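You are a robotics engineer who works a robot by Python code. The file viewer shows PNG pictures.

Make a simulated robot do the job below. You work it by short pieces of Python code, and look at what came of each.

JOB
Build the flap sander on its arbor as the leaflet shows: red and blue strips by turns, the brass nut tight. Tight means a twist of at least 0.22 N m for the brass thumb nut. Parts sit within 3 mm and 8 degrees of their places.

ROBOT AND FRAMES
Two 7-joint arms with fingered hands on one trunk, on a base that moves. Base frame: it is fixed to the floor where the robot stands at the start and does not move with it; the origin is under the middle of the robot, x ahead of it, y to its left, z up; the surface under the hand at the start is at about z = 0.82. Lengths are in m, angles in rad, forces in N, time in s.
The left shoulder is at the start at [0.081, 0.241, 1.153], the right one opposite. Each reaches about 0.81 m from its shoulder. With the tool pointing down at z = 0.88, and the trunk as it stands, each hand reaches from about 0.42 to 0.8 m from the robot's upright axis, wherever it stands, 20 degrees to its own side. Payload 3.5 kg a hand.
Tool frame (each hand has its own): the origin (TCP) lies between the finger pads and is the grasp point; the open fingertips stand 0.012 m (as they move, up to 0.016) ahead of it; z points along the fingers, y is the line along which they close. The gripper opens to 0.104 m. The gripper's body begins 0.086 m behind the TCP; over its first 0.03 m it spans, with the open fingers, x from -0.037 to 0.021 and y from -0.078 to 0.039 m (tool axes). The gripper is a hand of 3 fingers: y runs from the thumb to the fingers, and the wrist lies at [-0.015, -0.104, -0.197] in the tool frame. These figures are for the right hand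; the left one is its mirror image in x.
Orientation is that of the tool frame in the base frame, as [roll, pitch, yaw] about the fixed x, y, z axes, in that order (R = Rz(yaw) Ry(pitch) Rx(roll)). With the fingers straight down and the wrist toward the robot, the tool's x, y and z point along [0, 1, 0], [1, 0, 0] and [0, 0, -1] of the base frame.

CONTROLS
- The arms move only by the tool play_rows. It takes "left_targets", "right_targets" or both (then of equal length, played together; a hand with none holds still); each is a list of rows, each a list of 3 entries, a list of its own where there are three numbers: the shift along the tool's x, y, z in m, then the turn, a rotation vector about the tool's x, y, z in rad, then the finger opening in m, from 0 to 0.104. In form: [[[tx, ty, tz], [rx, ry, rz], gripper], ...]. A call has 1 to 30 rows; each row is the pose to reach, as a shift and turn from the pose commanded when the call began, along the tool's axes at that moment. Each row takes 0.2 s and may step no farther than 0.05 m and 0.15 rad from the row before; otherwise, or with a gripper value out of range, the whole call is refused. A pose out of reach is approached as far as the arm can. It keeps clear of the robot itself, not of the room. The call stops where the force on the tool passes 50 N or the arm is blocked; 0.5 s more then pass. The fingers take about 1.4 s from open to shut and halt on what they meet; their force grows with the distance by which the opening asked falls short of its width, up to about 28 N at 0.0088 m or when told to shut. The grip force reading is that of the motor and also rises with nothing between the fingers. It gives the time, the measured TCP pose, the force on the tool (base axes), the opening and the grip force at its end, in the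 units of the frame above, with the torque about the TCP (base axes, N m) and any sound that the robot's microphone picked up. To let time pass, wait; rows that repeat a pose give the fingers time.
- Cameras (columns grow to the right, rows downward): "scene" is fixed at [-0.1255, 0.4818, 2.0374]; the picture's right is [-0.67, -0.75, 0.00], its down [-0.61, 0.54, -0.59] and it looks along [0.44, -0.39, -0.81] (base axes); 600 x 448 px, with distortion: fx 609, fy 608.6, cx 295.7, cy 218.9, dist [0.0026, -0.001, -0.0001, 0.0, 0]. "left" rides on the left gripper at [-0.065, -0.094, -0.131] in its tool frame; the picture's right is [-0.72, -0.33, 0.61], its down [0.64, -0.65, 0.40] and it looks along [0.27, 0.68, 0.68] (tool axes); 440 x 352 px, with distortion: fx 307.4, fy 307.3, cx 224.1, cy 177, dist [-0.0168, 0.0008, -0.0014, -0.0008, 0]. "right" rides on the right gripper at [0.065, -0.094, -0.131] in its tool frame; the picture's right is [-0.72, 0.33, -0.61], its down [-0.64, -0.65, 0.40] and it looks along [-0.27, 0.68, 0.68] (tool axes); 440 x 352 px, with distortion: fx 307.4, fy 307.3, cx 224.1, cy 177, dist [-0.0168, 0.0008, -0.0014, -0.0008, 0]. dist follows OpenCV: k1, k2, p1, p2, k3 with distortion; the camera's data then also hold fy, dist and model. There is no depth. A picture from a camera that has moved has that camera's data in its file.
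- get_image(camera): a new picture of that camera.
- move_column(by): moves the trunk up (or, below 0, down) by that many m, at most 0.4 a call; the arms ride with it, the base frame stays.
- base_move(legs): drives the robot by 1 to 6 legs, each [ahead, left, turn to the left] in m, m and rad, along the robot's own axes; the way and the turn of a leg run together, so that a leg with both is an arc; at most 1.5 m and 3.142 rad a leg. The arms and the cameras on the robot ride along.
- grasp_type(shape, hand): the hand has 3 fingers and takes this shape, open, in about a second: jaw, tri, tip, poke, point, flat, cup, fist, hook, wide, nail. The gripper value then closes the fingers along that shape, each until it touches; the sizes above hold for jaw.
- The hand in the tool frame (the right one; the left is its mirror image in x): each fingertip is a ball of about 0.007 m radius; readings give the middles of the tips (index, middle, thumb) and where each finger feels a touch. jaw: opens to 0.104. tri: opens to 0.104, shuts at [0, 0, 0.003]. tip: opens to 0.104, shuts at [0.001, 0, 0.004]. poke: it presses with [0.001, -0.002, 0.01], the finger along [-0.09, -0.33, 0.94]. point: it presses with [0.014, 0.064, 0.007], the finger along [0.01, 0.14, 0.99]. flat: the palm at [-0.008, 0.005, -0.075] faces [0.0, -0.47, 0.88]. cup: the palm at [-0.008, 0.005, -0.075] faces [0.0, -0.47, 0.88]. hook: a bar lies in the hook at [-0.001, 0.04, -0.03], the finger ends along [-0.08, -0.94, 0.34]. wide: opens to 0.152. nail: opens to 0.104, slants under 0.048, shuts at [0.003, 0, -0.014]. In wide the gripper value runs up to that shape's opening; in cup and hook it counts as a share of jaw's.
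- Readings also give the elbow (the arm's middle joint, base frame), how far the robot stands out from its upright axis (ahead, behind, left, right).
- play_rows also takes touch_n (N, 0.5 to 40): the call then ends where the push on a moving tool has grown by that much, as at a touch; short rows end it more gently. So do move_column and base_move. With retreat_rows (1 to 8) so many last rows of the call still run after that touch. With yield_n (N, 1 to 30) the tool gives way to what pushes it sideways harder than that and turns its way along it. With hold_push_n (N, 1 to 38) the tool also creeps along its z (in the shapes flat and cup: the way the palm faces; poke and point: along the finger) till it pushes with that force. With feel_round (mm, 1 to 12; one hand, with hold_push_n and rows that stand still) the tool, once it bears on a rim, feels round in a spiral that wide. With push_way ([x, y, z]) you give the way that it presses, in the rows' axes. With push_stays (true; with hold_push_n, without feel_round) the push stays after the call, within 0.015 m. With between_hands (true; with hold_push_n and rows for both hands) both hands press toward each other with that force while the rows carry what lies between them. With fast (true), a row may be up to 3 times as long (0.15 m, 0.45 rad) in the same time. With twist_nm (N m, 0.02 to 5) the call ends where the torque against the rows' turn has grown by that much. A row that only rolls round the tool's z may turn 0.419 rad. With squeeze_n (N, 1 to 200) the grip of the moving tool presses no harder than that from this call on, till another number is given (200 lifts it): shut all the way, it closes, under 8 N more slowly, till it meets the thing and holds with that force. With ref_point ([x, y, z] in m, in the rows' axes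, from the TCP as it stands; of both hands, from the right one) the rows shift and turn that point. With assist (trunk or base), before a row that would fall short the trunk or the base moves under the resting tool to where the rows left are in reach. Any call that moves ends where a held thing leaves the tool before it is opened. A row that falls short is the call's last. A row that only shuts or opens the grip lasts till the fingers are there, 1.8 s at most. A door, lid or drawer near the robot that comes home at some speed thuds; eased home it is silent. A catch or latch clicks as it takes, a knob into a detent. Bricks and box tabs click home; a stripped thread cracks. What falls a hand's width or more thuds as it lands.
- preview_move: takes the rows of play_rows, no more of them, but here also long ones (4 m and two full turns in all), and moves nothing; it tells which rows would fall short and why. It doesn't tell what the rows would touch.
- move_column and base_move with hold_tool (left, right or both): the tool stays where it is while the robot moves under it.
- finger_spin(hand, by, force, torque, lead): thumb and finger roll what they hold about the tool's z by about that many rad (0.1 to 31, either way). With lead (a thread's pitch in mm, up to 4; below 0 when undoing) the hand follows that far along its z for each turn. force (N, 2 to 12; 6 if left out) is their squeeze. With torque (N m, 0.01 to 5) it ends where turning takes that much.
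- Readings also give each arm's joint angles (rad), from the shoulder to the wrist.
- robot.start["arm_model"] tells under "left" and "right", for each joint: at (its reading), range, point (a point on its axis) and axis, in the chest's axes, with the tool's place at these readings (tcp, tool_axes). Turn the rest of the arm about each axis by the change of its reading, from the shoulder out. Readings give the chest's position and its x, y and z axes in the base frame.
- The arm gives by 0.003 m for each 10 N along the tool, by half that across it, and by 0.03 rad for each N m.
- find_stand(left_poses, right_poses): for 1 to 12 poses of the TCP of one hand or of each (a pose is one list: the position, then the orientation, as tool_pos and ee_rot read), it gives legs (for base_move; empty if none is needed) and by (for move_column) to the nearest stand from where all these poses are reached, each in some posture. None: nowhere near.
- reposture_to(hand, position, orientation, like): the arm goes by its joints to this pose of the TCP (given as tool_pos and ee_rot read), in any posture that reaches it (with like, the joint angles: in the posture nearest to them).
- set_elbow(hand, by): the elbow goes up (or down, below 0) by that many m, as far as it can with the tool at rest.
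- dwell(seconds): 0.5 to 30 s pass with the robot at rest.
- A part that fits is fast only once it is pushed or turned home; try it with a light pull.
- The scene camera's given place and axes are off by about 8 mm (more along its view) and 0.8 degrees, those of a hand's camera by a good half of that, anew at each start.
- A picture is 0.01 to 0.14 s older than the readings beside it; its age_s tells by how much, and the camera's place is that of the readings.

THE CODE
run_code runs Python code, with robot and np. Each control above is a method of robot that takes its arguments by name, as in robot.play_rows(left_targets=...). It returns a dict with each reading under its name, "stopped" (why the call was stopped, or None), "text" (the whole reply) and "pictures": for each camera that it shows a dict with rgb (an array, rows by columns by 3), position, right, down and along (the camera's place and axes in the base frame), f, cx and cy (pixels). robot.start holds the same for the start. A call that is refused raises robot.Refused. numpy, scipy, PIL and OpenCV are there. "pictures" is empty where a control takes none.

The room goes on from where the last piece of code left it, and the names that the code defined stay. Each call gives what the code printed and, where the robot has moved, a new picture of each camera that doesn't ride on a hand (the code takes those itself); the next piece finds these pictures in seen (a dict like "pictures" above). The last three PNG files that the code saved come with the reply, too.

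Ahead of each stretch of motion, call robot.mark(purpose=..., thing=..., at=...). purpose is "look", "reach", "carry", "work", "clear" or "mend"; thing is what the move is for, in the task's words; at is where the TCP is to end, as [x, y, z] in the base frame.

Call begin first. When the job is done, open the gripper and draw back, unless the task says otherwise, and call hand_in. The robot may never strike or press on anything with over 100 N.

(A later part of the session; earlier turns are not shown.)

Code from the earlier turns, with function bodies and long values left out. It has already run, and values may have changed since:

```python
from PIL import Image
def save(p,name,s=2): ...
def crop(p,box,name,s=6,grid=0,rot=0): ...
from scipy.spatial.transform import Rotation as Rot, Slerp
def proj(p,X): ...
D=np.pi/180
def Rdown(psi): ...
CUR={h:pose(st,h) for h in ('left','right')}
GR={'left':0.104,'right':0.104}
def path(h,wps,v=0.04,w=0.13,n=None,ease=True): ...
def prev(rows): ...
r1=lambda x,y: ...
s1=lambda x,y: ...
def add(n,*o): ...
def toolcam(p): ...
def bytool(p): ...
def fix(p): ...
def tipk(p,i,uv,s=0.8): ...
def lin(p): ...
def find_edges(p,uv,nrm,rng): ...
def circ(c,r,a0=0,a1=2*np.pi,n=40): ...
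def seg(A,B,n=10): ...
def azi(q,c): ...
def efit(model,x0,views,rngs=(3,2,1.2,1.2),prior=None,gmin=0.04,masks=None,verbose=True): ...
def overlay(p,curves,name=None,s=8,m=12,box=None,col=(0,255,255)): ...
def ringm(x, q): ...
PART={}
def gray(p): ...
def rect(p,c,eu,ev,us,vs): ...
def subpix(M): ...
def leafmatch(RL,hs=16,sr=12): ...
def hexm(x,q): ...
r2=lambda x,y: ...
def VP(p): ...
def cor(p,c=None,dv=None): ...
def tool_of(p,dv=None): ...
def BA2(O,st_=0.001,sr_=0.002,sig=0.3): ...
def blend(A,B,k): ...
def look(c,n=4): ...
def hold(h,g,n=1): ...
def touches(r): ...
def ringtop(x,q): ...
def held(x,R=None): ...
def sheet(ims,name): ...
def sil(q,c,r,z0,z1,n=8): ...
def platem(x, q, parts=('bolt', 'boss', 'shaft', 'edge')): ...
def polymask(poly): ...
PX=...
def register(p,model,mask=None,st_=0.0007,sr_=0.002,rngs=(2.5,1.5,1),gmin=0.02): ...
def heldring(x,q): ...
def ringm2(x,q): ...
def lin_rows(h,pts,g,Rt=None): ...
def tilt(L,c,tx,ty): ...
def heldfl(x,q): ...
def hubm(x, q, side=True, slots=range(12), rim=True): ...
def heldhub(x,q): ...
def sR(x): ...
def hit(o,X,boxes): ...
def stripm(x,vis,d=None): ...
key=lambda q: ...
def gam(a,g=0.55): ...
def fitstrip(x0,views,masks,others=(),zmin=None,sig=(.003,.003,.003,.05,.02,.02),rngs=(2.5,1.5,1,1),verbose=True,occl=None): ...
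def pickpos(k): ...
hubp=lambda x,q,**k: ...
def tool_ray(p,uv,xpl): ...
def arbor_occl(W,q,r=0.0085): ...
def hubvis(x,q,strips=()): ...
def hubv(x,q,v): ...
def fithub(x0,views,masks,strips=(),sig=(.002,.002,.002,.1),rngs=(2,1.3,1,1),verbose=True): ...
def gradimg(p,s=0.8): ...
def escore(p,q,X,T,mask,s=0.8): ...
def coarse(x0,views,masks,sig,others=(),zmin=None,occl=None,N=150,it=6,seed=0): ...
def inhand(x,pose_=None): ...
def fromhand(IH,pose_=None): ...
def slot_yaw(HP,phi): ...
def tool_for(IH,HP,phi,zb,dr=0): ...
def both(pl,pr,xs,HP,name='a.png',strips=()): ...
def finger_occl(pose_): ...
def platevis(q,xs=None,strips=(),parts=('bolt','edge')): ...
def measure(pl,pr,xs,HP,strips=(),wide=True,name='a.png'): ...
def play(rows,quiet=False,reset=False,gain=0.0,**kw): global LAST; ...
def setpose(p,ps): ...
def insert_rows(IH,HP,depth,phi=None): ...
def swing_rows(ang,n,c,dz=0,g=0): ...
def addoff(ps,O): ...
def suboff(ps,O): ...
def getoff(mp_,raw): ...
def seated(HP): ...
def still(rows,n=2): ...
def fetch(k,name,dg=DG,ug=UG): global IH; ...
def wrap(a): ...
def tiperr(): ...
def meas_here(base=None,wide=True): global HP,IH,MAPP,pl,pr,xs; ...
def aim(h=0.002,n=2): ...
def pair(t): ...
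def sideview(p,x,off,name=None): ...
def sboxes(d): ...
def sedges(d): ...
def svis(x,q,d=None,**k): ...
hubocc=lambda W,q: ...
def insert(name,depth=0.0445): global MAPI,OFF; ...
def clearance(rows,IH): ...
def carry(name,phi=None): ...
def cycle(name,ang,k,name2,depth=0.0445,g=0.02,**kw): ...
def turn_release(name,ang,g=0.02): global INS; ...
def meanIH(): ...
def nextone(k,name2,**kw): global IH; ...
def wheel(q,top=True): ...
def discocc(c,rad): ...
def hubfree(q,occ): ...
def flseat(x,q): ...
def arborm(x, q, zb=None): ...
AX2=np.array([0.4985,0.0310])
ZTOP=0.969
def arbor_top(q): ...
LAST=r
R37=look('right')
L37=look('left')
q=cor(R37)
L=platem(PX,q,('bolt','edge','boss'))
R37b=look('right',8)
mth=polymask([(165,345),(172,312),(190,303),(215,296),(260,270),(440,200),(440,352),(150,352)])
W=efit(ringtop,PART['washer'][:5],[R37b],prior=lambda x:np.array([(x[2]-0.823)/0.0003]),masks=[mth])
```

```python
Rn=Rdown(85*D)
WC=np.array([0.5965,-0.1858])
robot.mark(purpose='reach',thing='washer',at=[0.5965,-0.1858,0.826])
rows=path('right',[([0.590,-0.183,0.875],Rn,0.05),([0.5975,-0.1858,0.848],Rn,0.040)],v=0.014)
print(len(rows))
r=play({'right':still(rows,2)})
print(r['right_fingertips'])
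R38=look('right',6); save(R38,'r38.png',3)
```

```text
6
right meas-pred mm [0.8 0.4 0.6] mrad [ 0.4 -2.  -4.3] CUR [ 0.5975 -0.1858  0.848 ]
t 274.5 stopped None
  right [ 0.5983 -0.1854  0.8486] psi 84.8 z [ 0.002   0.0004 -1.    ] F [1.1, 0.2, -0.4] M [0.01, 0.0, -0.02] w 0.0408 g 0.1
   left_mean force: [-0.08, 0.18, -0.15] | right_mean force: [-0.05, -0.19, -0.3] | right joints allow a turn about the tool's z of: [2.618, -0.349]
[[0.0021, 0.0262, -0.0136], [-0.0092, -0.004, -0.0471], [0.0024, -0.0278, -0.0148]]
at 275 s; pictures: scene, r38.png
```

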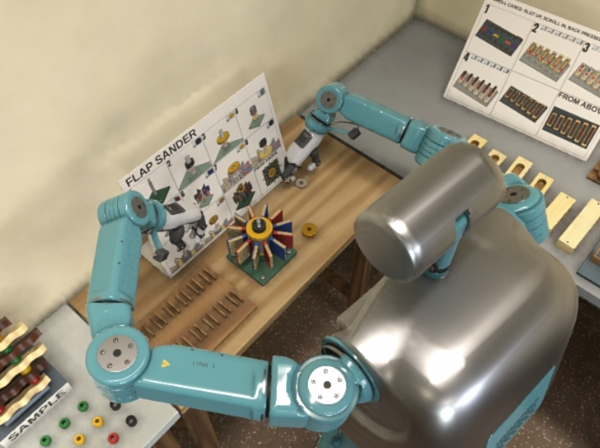

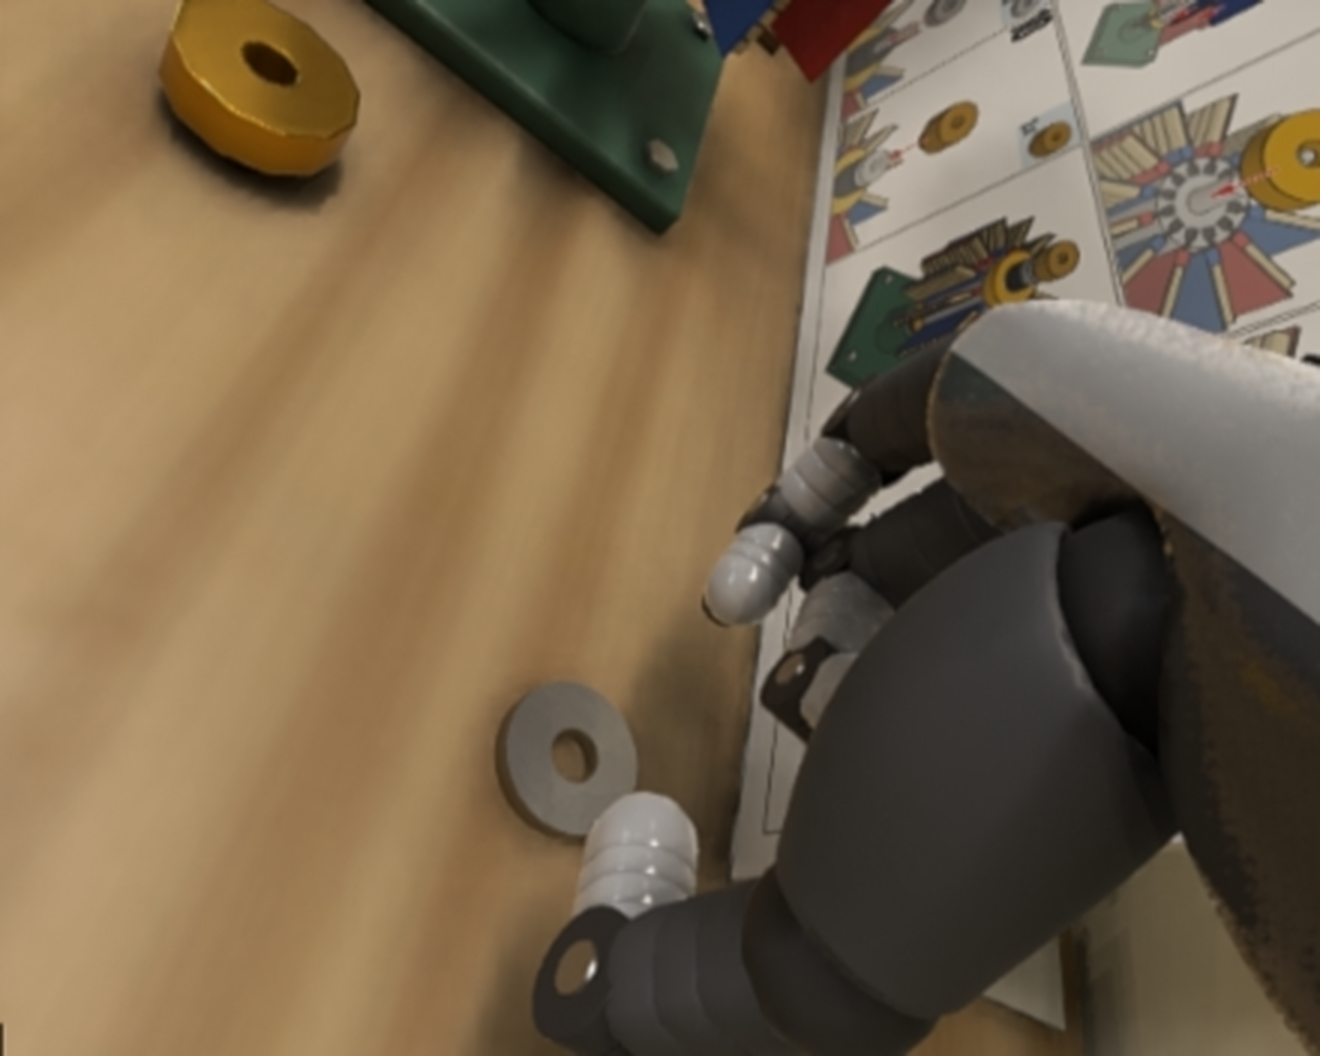

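```python
mth2=polymask([(188,300),(192,272),(203,261),(222,260),(236,275),(236,300),(236,352),(180,352)])
def ringw(x,q):
    c=x[:3];a=azi(q,c); return [circ(c,x[3],n=48),circ(c,x[4],n=32),circ(c-[0,0,x[5]],x[4],a+2.3,a+4,8),circ(c-[0,0,x[5]],x[3],a-1.0,a+1.0,12)]
W2=efit(ringtop,W,[R38],prior=lambda x:np.array([(x[3]-0.015)/0.00002,(x[2]-0.823)/0.001]),masks=[mth2])
W3=efit(ringw,np.r_[W2,0.0035],[R38],prior=lambda x:np.array([(x[3]-0.015)/0.00002,(x[2]-0.823)/0.001]),masks=[mth2],rngs=(1.2,1,1))
W4=efit(ringtop,W,[R38,R37b],masks=[mth2,mth])
q=cor(R38); t,R=CUR['right']
tips=[t+R@np.array(f) for f in r['right_fingertips']]
overlay(R38,ringw(W3,q)+[tips[0],tips[2]],'ov.png',s=10,box=(150,160,280,320))
```

```text
fit [ 0.5965 -0.1846  0.8232  0.015   0.0054] n 63 mad 0.05
fit [ 0.5965 -0.1847  0.8233  0.015   0.0054  0.0048] n 81 mad 0.06
fit [ 0.5936 -0.188   0.8294  0.0145  0.0052] n 131 mad 0.10
at 275 s; pictures: ov.png
```

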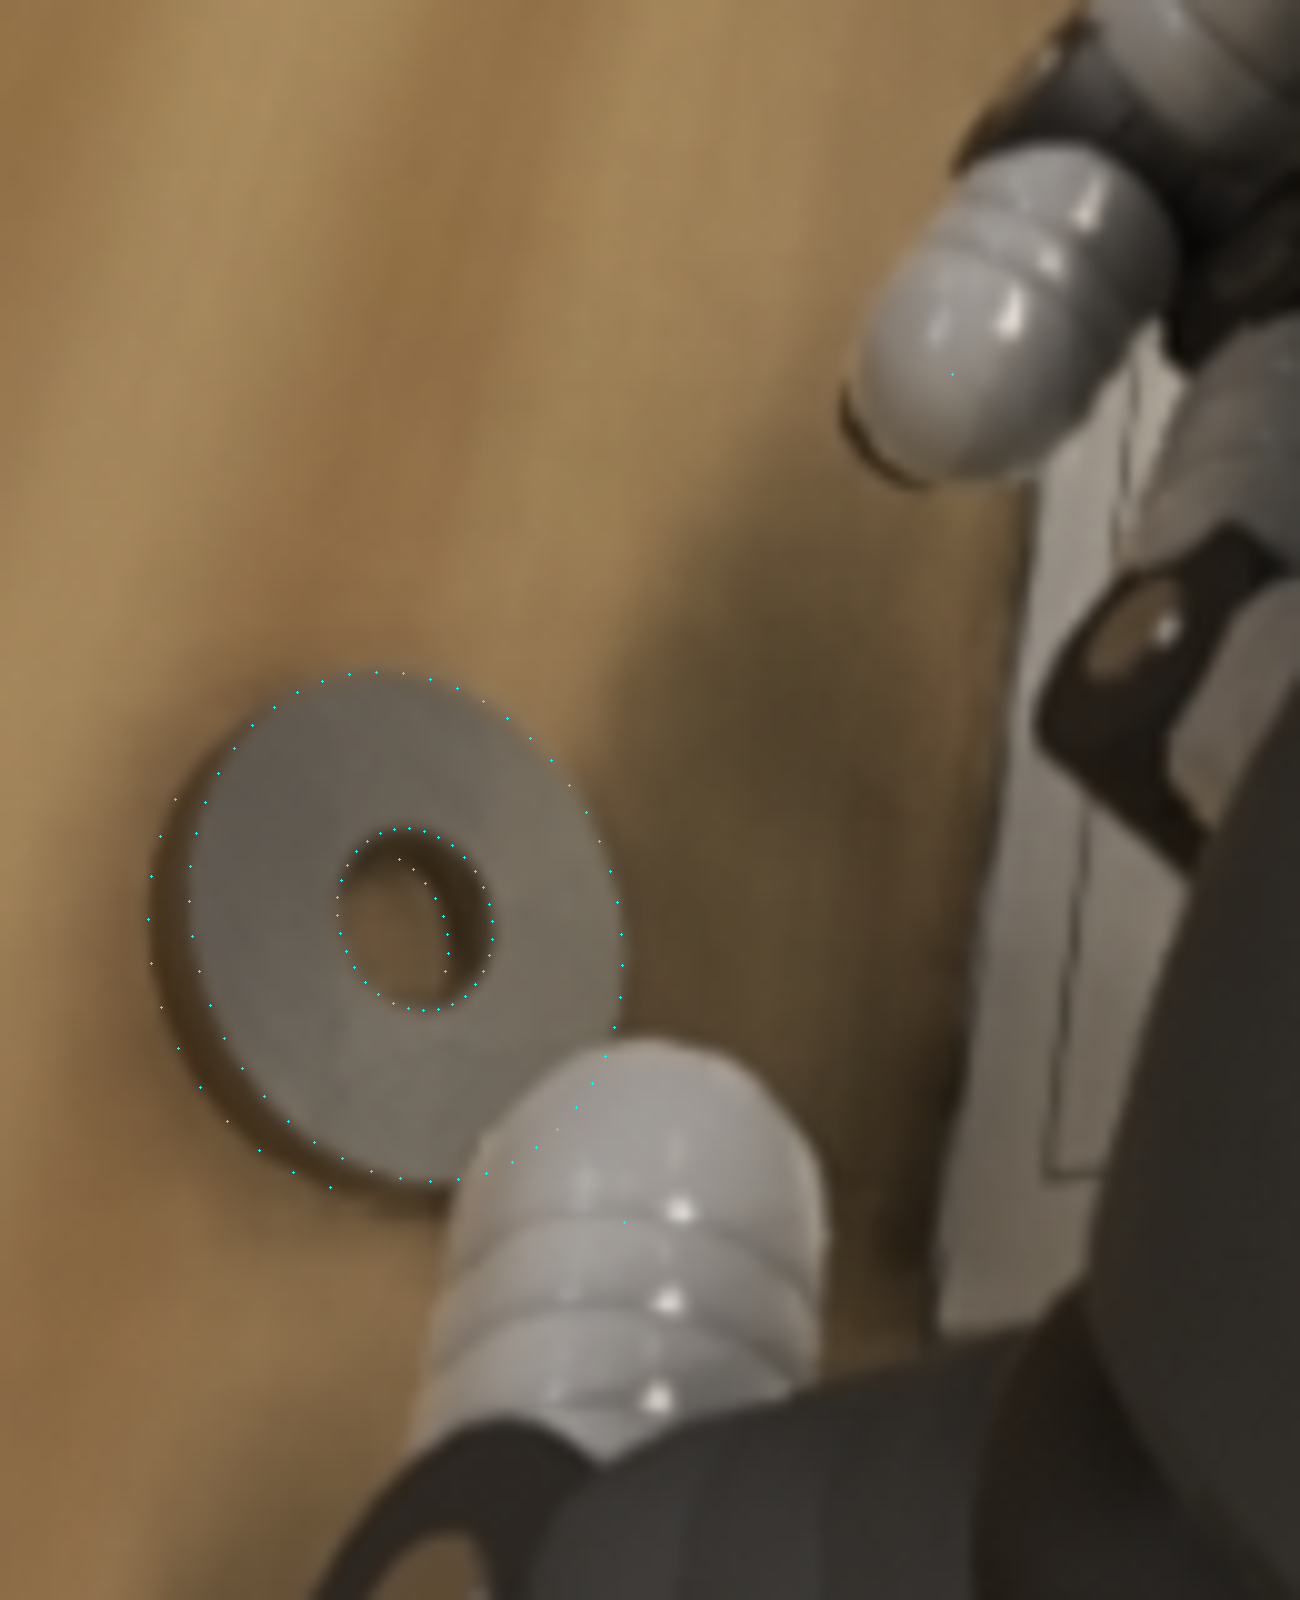

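```python
robot.mark(purpose='reach',thing='washer',at=[0.5983,-0.1847,0.8135])
rows=path('right',[([0.5983,-0.1847,0.832],Rn,0.040),([0.5983,-0.1847,0.8178],Rn,0.040)],v=0.011)
print(len(rows))
r=play({'right':rows})
r=play({'right':hold('right',0.040,4)},hold_push_n=3)
print(r['right_fingertips']); print(r['text'])
R39=look('right',4); crop(R39,(150,130,300,300),'r39.png',s=6)
```

```text
4
right meas-pred mm [-0.7  0.4  1.3] mrad [ 1.4 -2.1 -2.3] CUR [ 0.5983 -0.1847  0.8178]
t 275.6 stopped None
  right [ 0.5976 -0.1843  0.8191] psi 84.9 z [ 0.0021  0.0014 -1.    ] F [-0.4, -0.5, -0.4] M [-0.04, -0.02, -0.01] w 0.0408 g 0.1
   right joints allow a turn about the tool's z of: [3.316, -0.349]
right meas-pred mm [ 0.  -0.1 -3.9] mrad [ 1.2 -4.1 -5.3] CUR [ 0.5983 -0.1848  0.8139]
t 276.7 stopped None
  right [ 0.5983 -0.1848  0.8139] psi 84.7 z [ 0.0041  0.0012 -1.    ] F [0.0, 0.5, -0.2] M [-0.02, 0.07, -0.01] w 0.0408 g 0.0
   left_mean force: [0.07, 0.36, -0.15] | right_mean force: [0.15, -0.38, 0.08] | right joints allow a turn about the tool's z of: [3.316, -0.349]
[[0.0021, 0.0262, -0.0136], [-0.0092, -0.004, -0.0471], [0.0006, -0.0283, -0.0153]]
time_s: 276.7
left_tool_pos: [0.5397, 0.1779, 0.9865]
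left_ee_rot: [3.139, 0.0, 0.122]
left_wrist_force: [0.8, 0.4, 0.5]
left_mean force: [0.07, 0.36, -0.15]
left_moment: [-0.02, 0.01, 0.02]
left_width: 0.0134
left_gripper_force: 0.1
left_shape: jaw
left_fingertips: [[-0.0058, 0.0144, 0.0039], [0.0105, 0.0143, 0.0037], [0.0002, -0.0154, 0.0028]]
left_joint angles: [1.868, 0.81, -1.662, 1.501, 2.138, -1.124, -0.873]
left_elbow: [0.3052, 0.438, 1.1806]
right_tool_pos: [0.5983, -0.1848, 0.8139]
right_ee_rot: [3.14, 0.004, 3.049]
right_wrist_force: [0.0, 0.5, -0.2]
right_mean force: [0.15, -0.38, 0.08]
right_moment: [-0.02, 0.07, -0.01]
right_width: 0.0408
right_gripper_force: 0.0
right_shape: nail
right_fingertips: [[0.0021, 0.0262, -0.0136], [-0.0092, -0.004, -0.0471], [0.0006, -0.0283, -0.0153]]
right_joint angles: [1.192, 0.45, -0.873, 0.939, 1.532, -1.354, -1.239]
right_elbow: [0.3297, -0.3509, 1.0219]
right joints allow a turn about the tool's z of: [3.316, -0.349]
trunk travel left (down, up): [-0.25, 0.504]
robot x, y, heading: [0.0009, -0.0005, -0.001]
stands out: [0.65, 0.24, 0.506, 0.425]
chest position: [0.0606, -0.0014, 1.1579]
chest axes: [[0.9854, 0.0, -0.1703], [0.0, 1.0, 0.0], [0.1703, 0.0, 0.9854]]
at 277 s; pictures: scene, r39.png
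```

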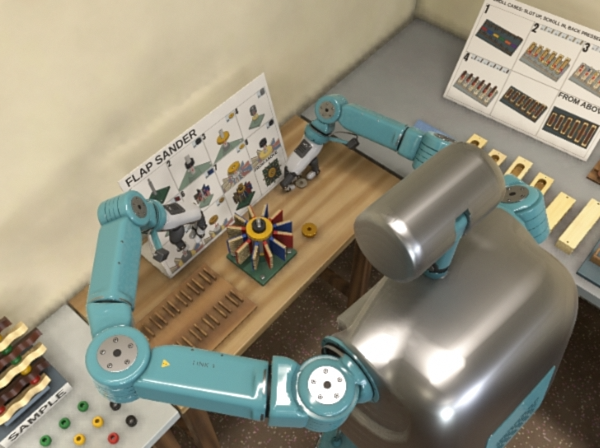

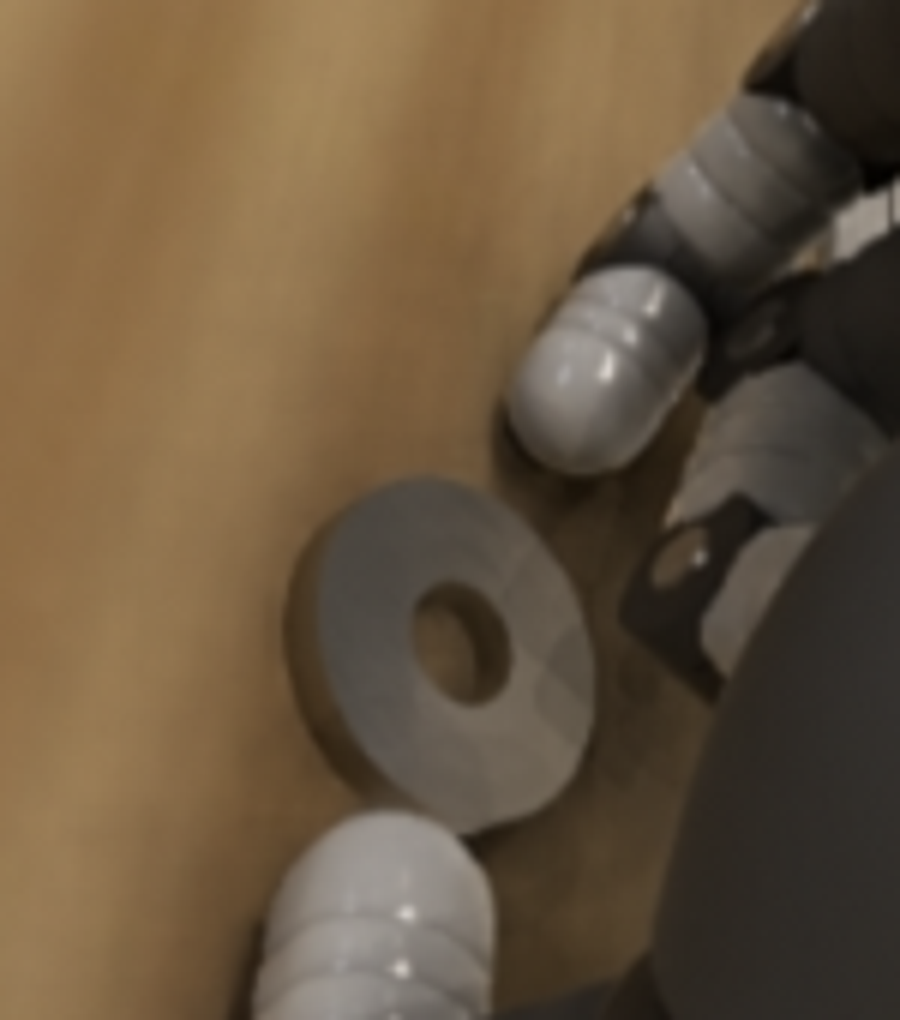

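```python
r=play({'right':hold('right',0.0,1)},hold_push_n=3,squeeze_n=5)
print(r['right_fingertips'])
R40=look('right',4); crop(R40,(150,130,300,300),'r40.png',s=6)
```

```text
right meas-pred mm [ 0.3 -0.2  0.2] mrad [ 2.  -0.2  0. ] CUR [ 0.5986 -0.185   0.8141]
t 278.5 stopped None
  right [ 0.5986 -0.185   0.8141] psi 84.7 z [ 0.0043  0.0032 -1.    ] F [-1.8, -0.9, 4.7] M [-0.01, 0.01, 0.01] w 0.023 g 4.9
   right_touch: [[0.0006, 0.0144, -0.0089], -, [0.0013, -0.0146, -0.0087]] | right joints allow a turn about the tool's z of: [3.316, -0.349]
[[0.003, 0.0177, -0.0134], [-0.0092, -0.004, -0.0538], [0.0019, -0.0209, -0.0146]]
at 279 s; pictures: scene, r40.png
```

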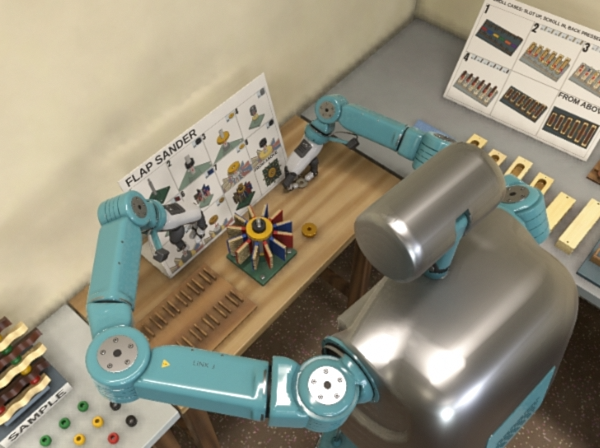

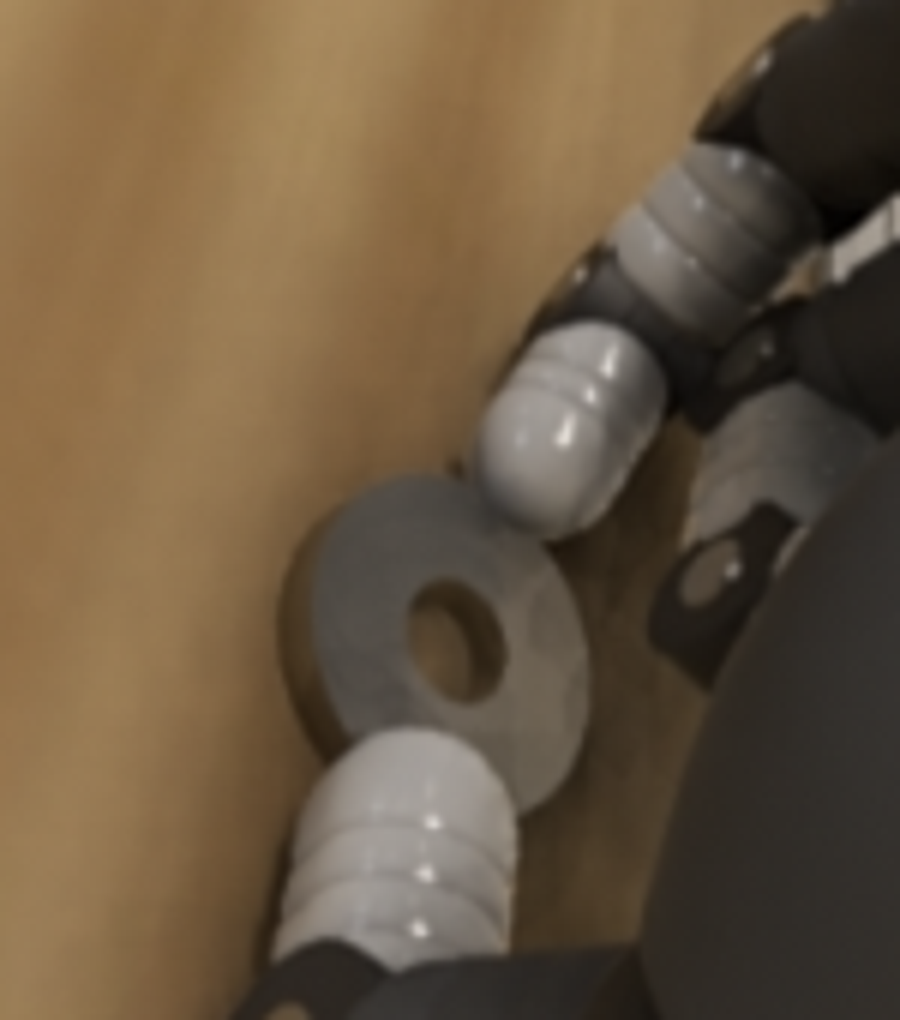

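```python
robot.mark(purpose='carry',thing='washer',at=[0.5008,0.031,0.972])
p0=CUR['right'][0].copy()
r=play({'right':lin_rows('right',[[0.5986,-0.185,p0[2]+0.008*i] for i in range(1,5)],0.0,Rn)})
print(r['right_fingertips'])
R41=look('right',6); crop(R41,(150,130,300,300),'r41.png',s=6)
```

```text
right meas-pred mm [ 0.8  0.1 -0.3] mrad [-7.6 -0.4  5.7] CUR [ 0.5986 -0.185   0.8461]
t 279.7 stopped None
  right [ 0.5994 -0.1849  0.8458] psi 85.3 z [ 0.0004 -0.0076 -1.    ] F [0.2, -0.2, -0.1] M [-0.02, -0.04, -0.03] w 0.0228 g 5.3
   right_touch: [[-0.0011, 0.0135, -0.0073], -, [-0.0009, -0.0163, -0.0068]] | right joints allow a turn about the tool's z of: [3.491, -0.349]
[[0.0019, 0.0176, -0.0132], [-0.0091, -0.0029, -0.0579], [0.0024, -0.0211, -0.0137]]
at 280 s; pictures: scene, r41.png
```

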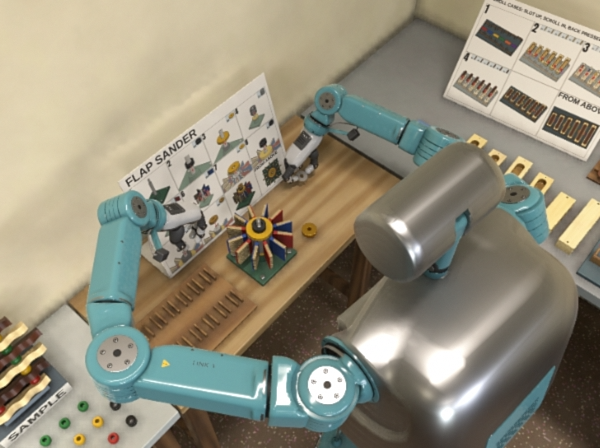

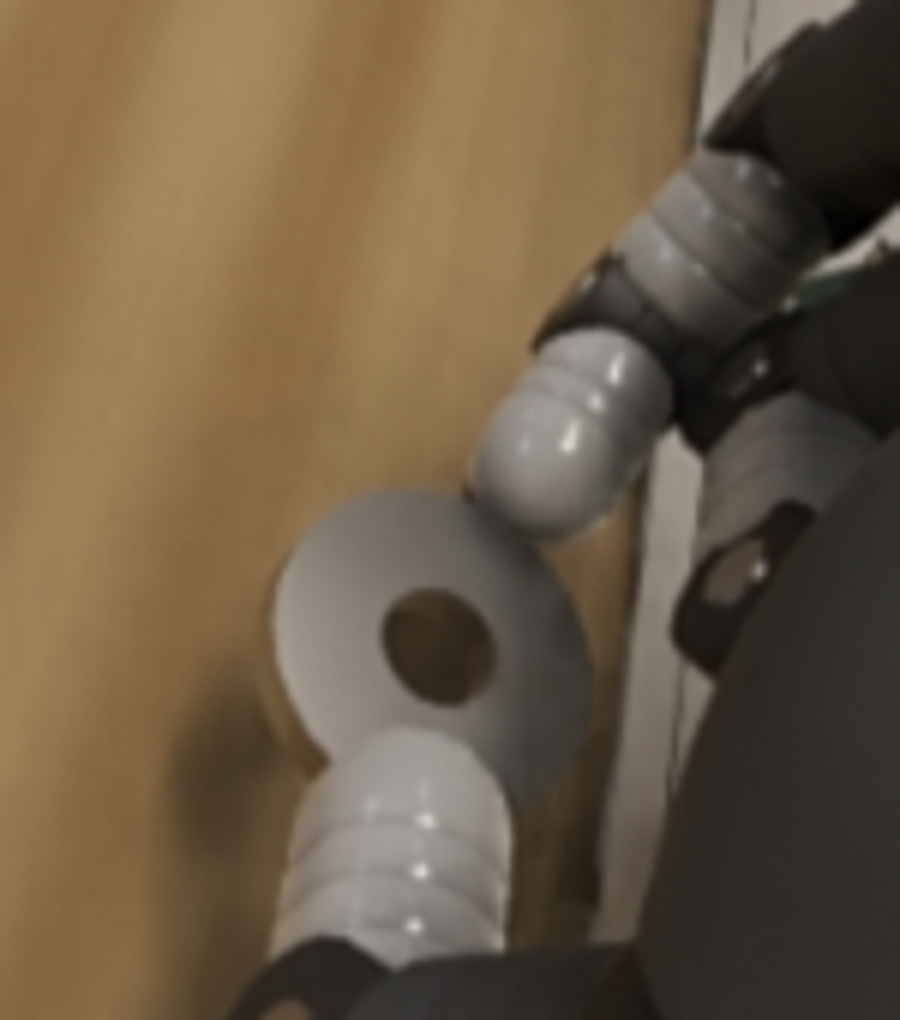

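```python
mW=polymask([(196,300),(198,268),(206,254),(218,249),(232,255),(238,270),(240,352),(180,352)])
mW2=polymask([(226,214),(226,200),(245,180),(265,190),(252,218),(240,223)])
mWW=lambda uv:mW(uv)*mW2(uv)
def washt(x,q):
    c=x[:3]; return tilt([circ(c,0.015,n=60),circ(c,0.0054,n=32)],c,x[3],x[4])
t,R=CUR['right']
best=[]
for ty in (-0.35,-0.2,0,0.2,0.35):
    x=efit(washt,np.r_[t+R@np.array([0.002,-0.0015,-0.009]),0,ty],[R41],masks=[mWW],rngs=(5,4,3,2,1.2,1.2)); best.append(x)
    print('  in hand',R.T@(x[:3]-t),x[3:]/D)
overlay(R41,washt(best[1],cor(R41)),'ov.png',s=10,box=(170,180,280,290))
R41b=look('right',6); crop(R41b,(170,180,280,290),'r41.png',s=10)
```

```text
fit [ 0.5969 -0.1846  0.8528  0.0083 -0.2447] n 53 mad 0.07
  in hand [ 0.0017  0.0003 -0.0067] [  0.4725 -14.0223]
fit [ 0.5969 -0.1846  0.8528  0.0083 -0.2447] n 53 mad 0.07
  in hand [ 0.0017  0.0003 -0.0067] [  0.4725 -14.0223]
fit [ 0.5969 -0.1846  0.8528  0.0083 -0.2447] n 53 mad 0.07
  in hand [ 0.0017  0.0003 -0.0067] [  0.4725 -14.0223]
fit [ 0.5969 -0.1846  0.8528  0.0083 -0.2447] n 53 mad 0.07
  in hand [ 0.0017  0.0003 -0.0067] [  0.4725 -14.0223]
fit [ 0.5969 -0.1846  0.8528  0.0083 -0.2447] n 53 mad 0.07
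  in hand [ 0.0017  0.0003 -0.0067] [  0.4725 -14.0223]
at 280 s; pictures: ov.png, r41.png
```

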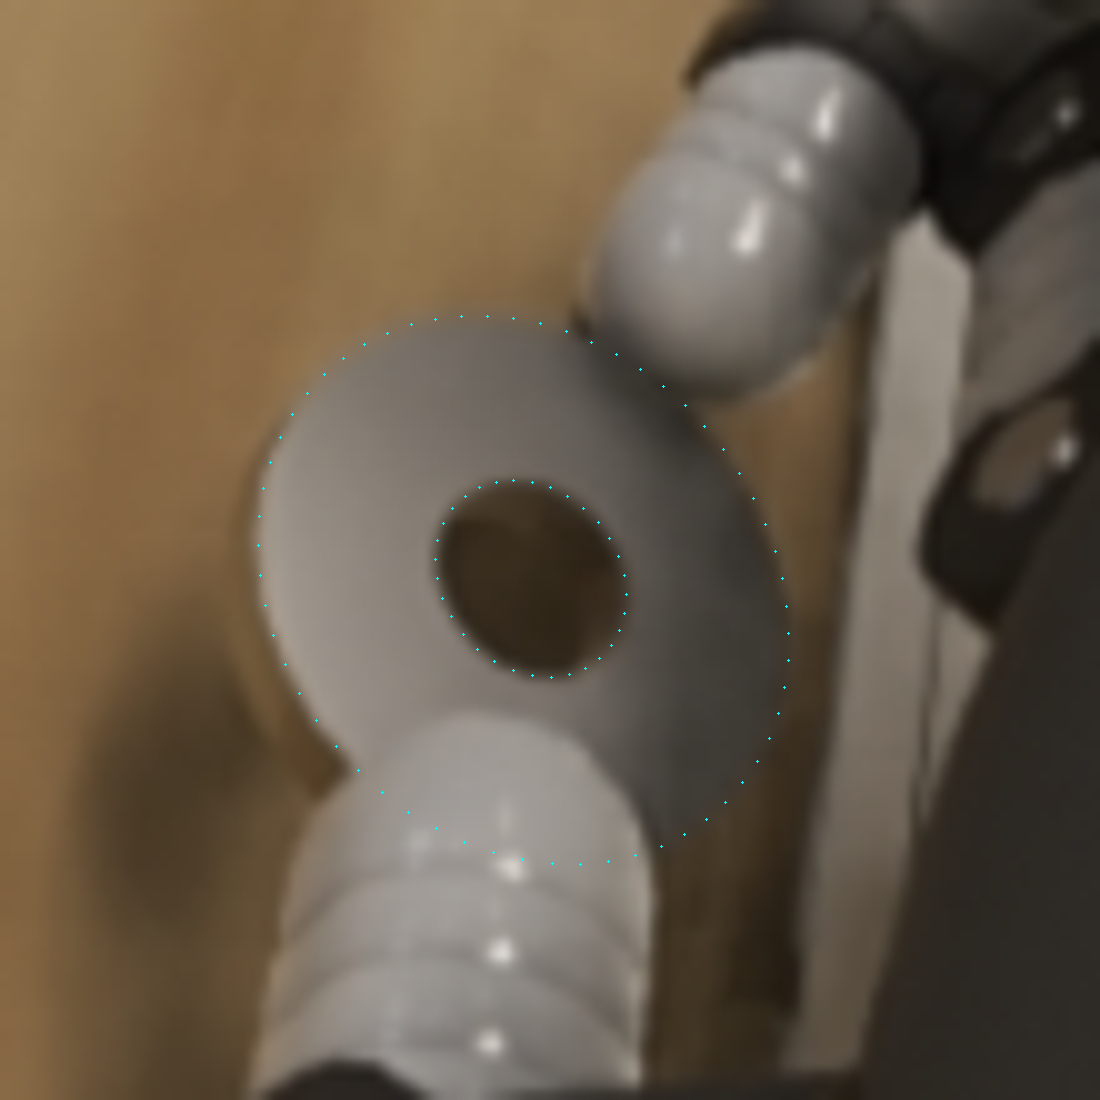

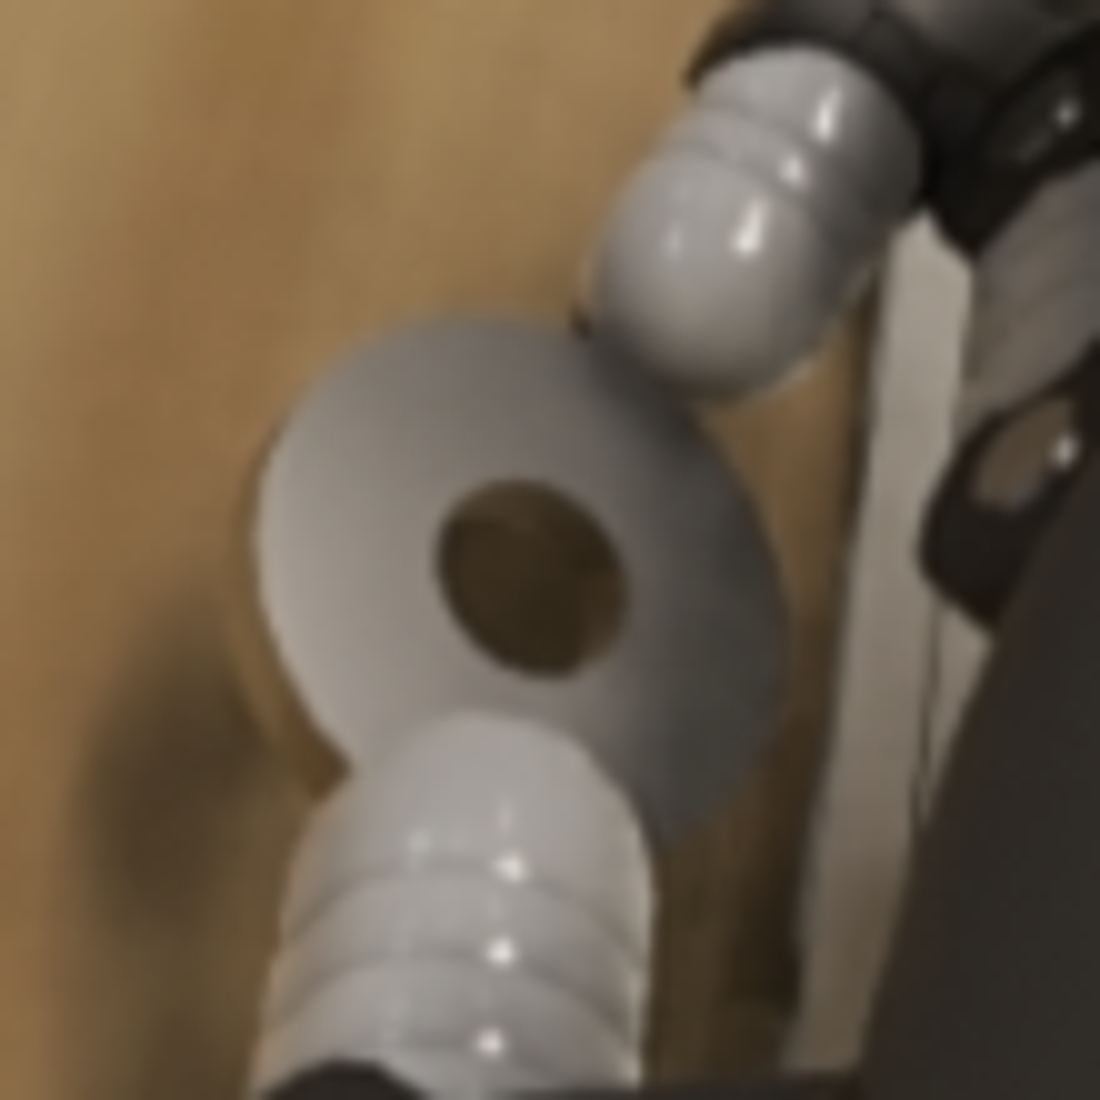

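```python
def inhand(p,x):
    t,R=tool_of(p); return R.T@(x[:3]-t), R.T@Rot.from_rotvec([x[3],x[4],0]).apply([0,0,1])
for p in (R39,R40,R41,R41b):
    t,R=tool_of(p)
    x=efit(washt,np.r_[t+R@np.array([0.002,-0.0005,-0.009]),0,0],[p],masks=[mWW],rngs=(5,4,3,2,1.2,1.2))
    print('   ',inhand(p,x), proj(cor(p),x[:3]))
def g2(p,box,s=14):
    im=p['rgb'][box[1]:box[3],box[0]:box[2]].astype(float)/255
    im=(np.clip(im*1.3,0,1)**0.6*255).astype(np.uint8)
    return np.array(Image.fromarray(im).resize((im.shape[1]*s,im.shape[0]*s),Image.BICUBIC))
b=(205,185,265,235)
Image.fromarray(np.hstack([g2(R40,b),g2(R41b,b)])).save('cmp.png')
Image.fromarray(g2(R38,(215,165,275,220))).save('nail.png')
```

```text
fit [ 0.5969 -0.1849  0.8238 -0.0055 -0.0057] n 57 mad 0.07
    (array([ 0.0014, -0.0002, -0.0099]), array([ 0.0022,  0.0066, -1.    ])) [226.6462 236.6814]
fit [ 0.5964 -0.1855  0.8244 -0.0006  0.0011] n 50 mad 0.07
    (array([ 0.0021, -0.0007, -0.0103]), array([-0.0051,  0.0043, -1.    ])) [225.768  236.3529]
fit [ 0.5969 -0.1846  0.8528  0.0083 -0.2447] n 53 mad 0.07
    (array([ 0.0017,  0.0003, -0.0067]), array([ 0.2407, -0.0293, -0.9702])) [222.7101 237.2133]
fit [ 0.5968 -0.1847  0.8531  0.0047 -0.2425] n 53 mad 0.08
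    (array([ 0.0018,  0.0001, -0.007 ]), array([ 0.2389, -0.0256, -0.9707])) [222.7242 237.2247]
at 280 s; pictures: cmp.png, nail.png
```

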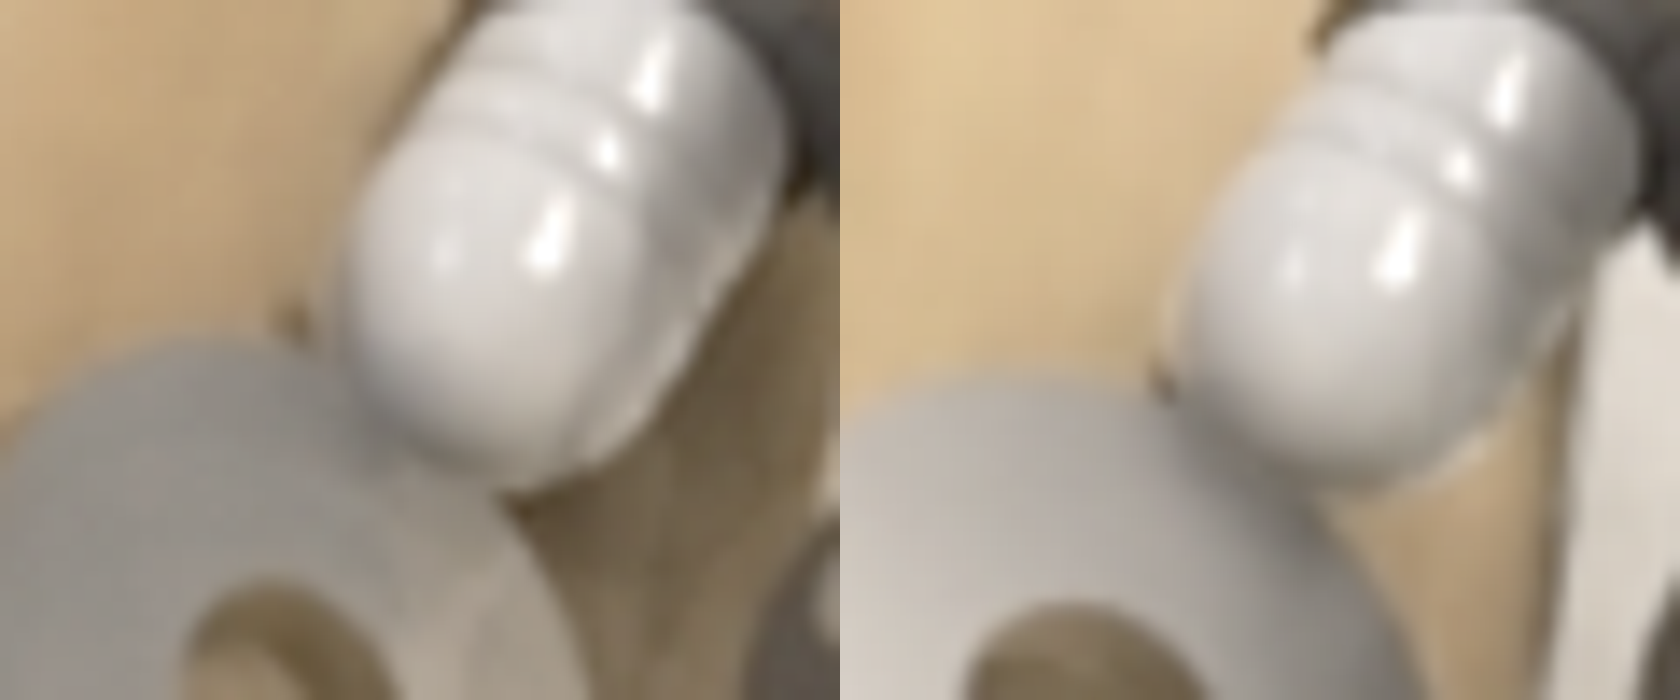

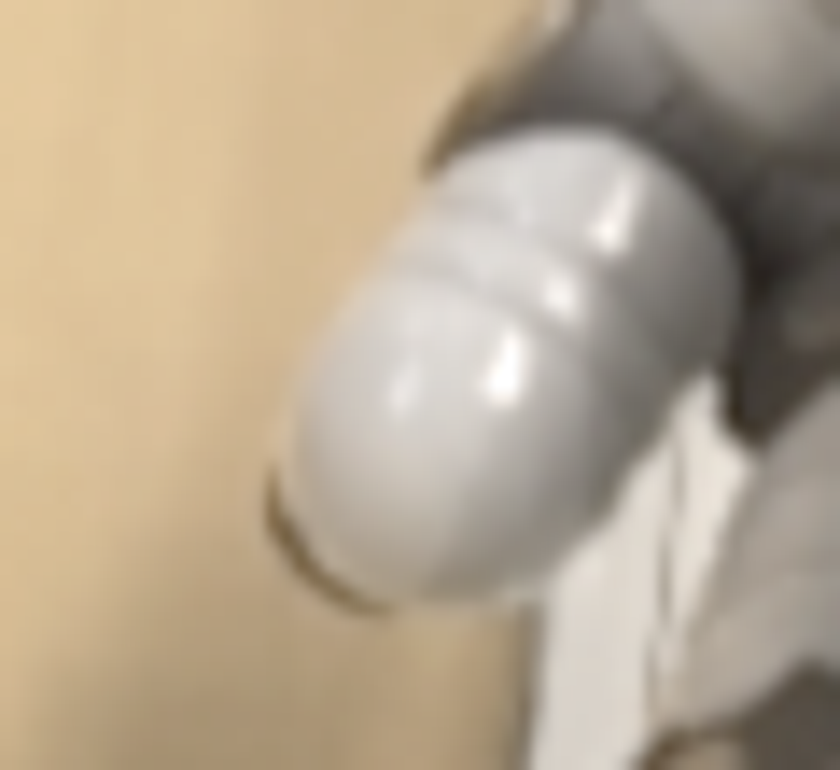

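```python
nW=np.array([0.24,-0.027,-0.970]); nW/=np.linalg.norm(nW); cW=np.array([0.0018,0.0002,-0.0069])
def level(R,n,frac=1.0):
    u=R@n; ax=np.cross(u,[0,0,1]); a=np.arcsin(np.linalg.norm(ax)); return Rot.from_rotvec(ax/np.linalg.norm(ax)*a*frac).as_matrix()@R
Rw=level(Rdown(58*D),nW)
top=np.array([AX2[0],AX2[1],ZTOP+0.0045+0.007])
pW=top-Rw@cW
Rm=level(Rdown(70*D),nW,0.5)
wps=[([0.588,-0.170,0.90],level(Rdown(82*D),nW,0.1),0.0),([0.555,-0.11,0.968],Rm,0.0),([0.520,-0.04,0.992],level(Rdown(61*D),nW,0.9),0.0),(pW+[0.003,-0.010,0.010],Rw,0.0),(pW,Rw,0.0)]
rows=path('right',wps,v=0.022,w=0.08)
print(len(rows),pW); _=prev({'right':rows})
```

```text
17 [0.4984 0.0306 0.9734]
every row is in reach
right fingertips at the last pose, as now bent (base frame): [[0.509, 0.046, 0.984], [0.516, 0.018, 1.025], [0.488, 0.013, 0.987]]
at 280 s; pictures: scene
```

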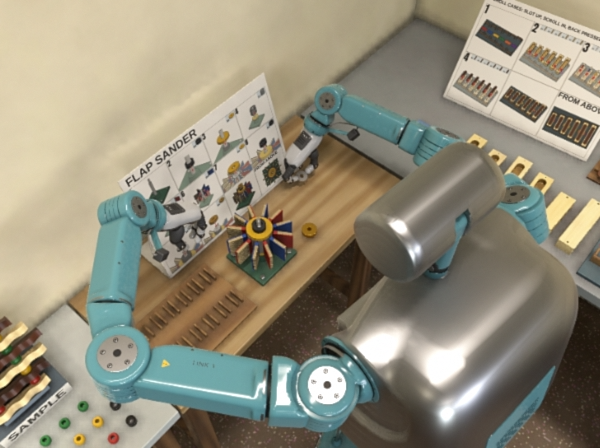

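```python
robot.mark(purpose='carry',thing='washer',at=pW.round(4).tolist())
r=play({'right':still(rows,2)})
R42=look('right',6); L42=look('left',6); setpose(L42,tool_of(L37))
crop(R42,(150,160,300,320),'r42.png',s=7); crop(L42,(180,10,310,140),'l42.png',s=8)
```

```text
right meas-pred mm [-0.5 -1.  -2.4] mrad [-1.2  4.9  6.2] CUR [0.4984 0.0306 0.9734]
t 283.5 stopped None
  right [0.4979 0.0296 0.971 ] psi 58.6 z [-0.2234  0.1018 -0.9694] F [-0.7, 0.0, -0.3] M [0.01, 0.0, 0.02] w 0.0229 g 5.3
   left_mean force: [-0.03, 0.39, 0.24] | right_mean force: [-0.43, 0.15, -0.56] | right_touch: [[-0.0016, 0.0139, -0.008], -, [-0.0016, -0.0149, -0.0065]] | right joints allow a turn about the tool's z of: [2.443, -1.396]
at 284 s; pictures: scene, r42.png, l42.png
```

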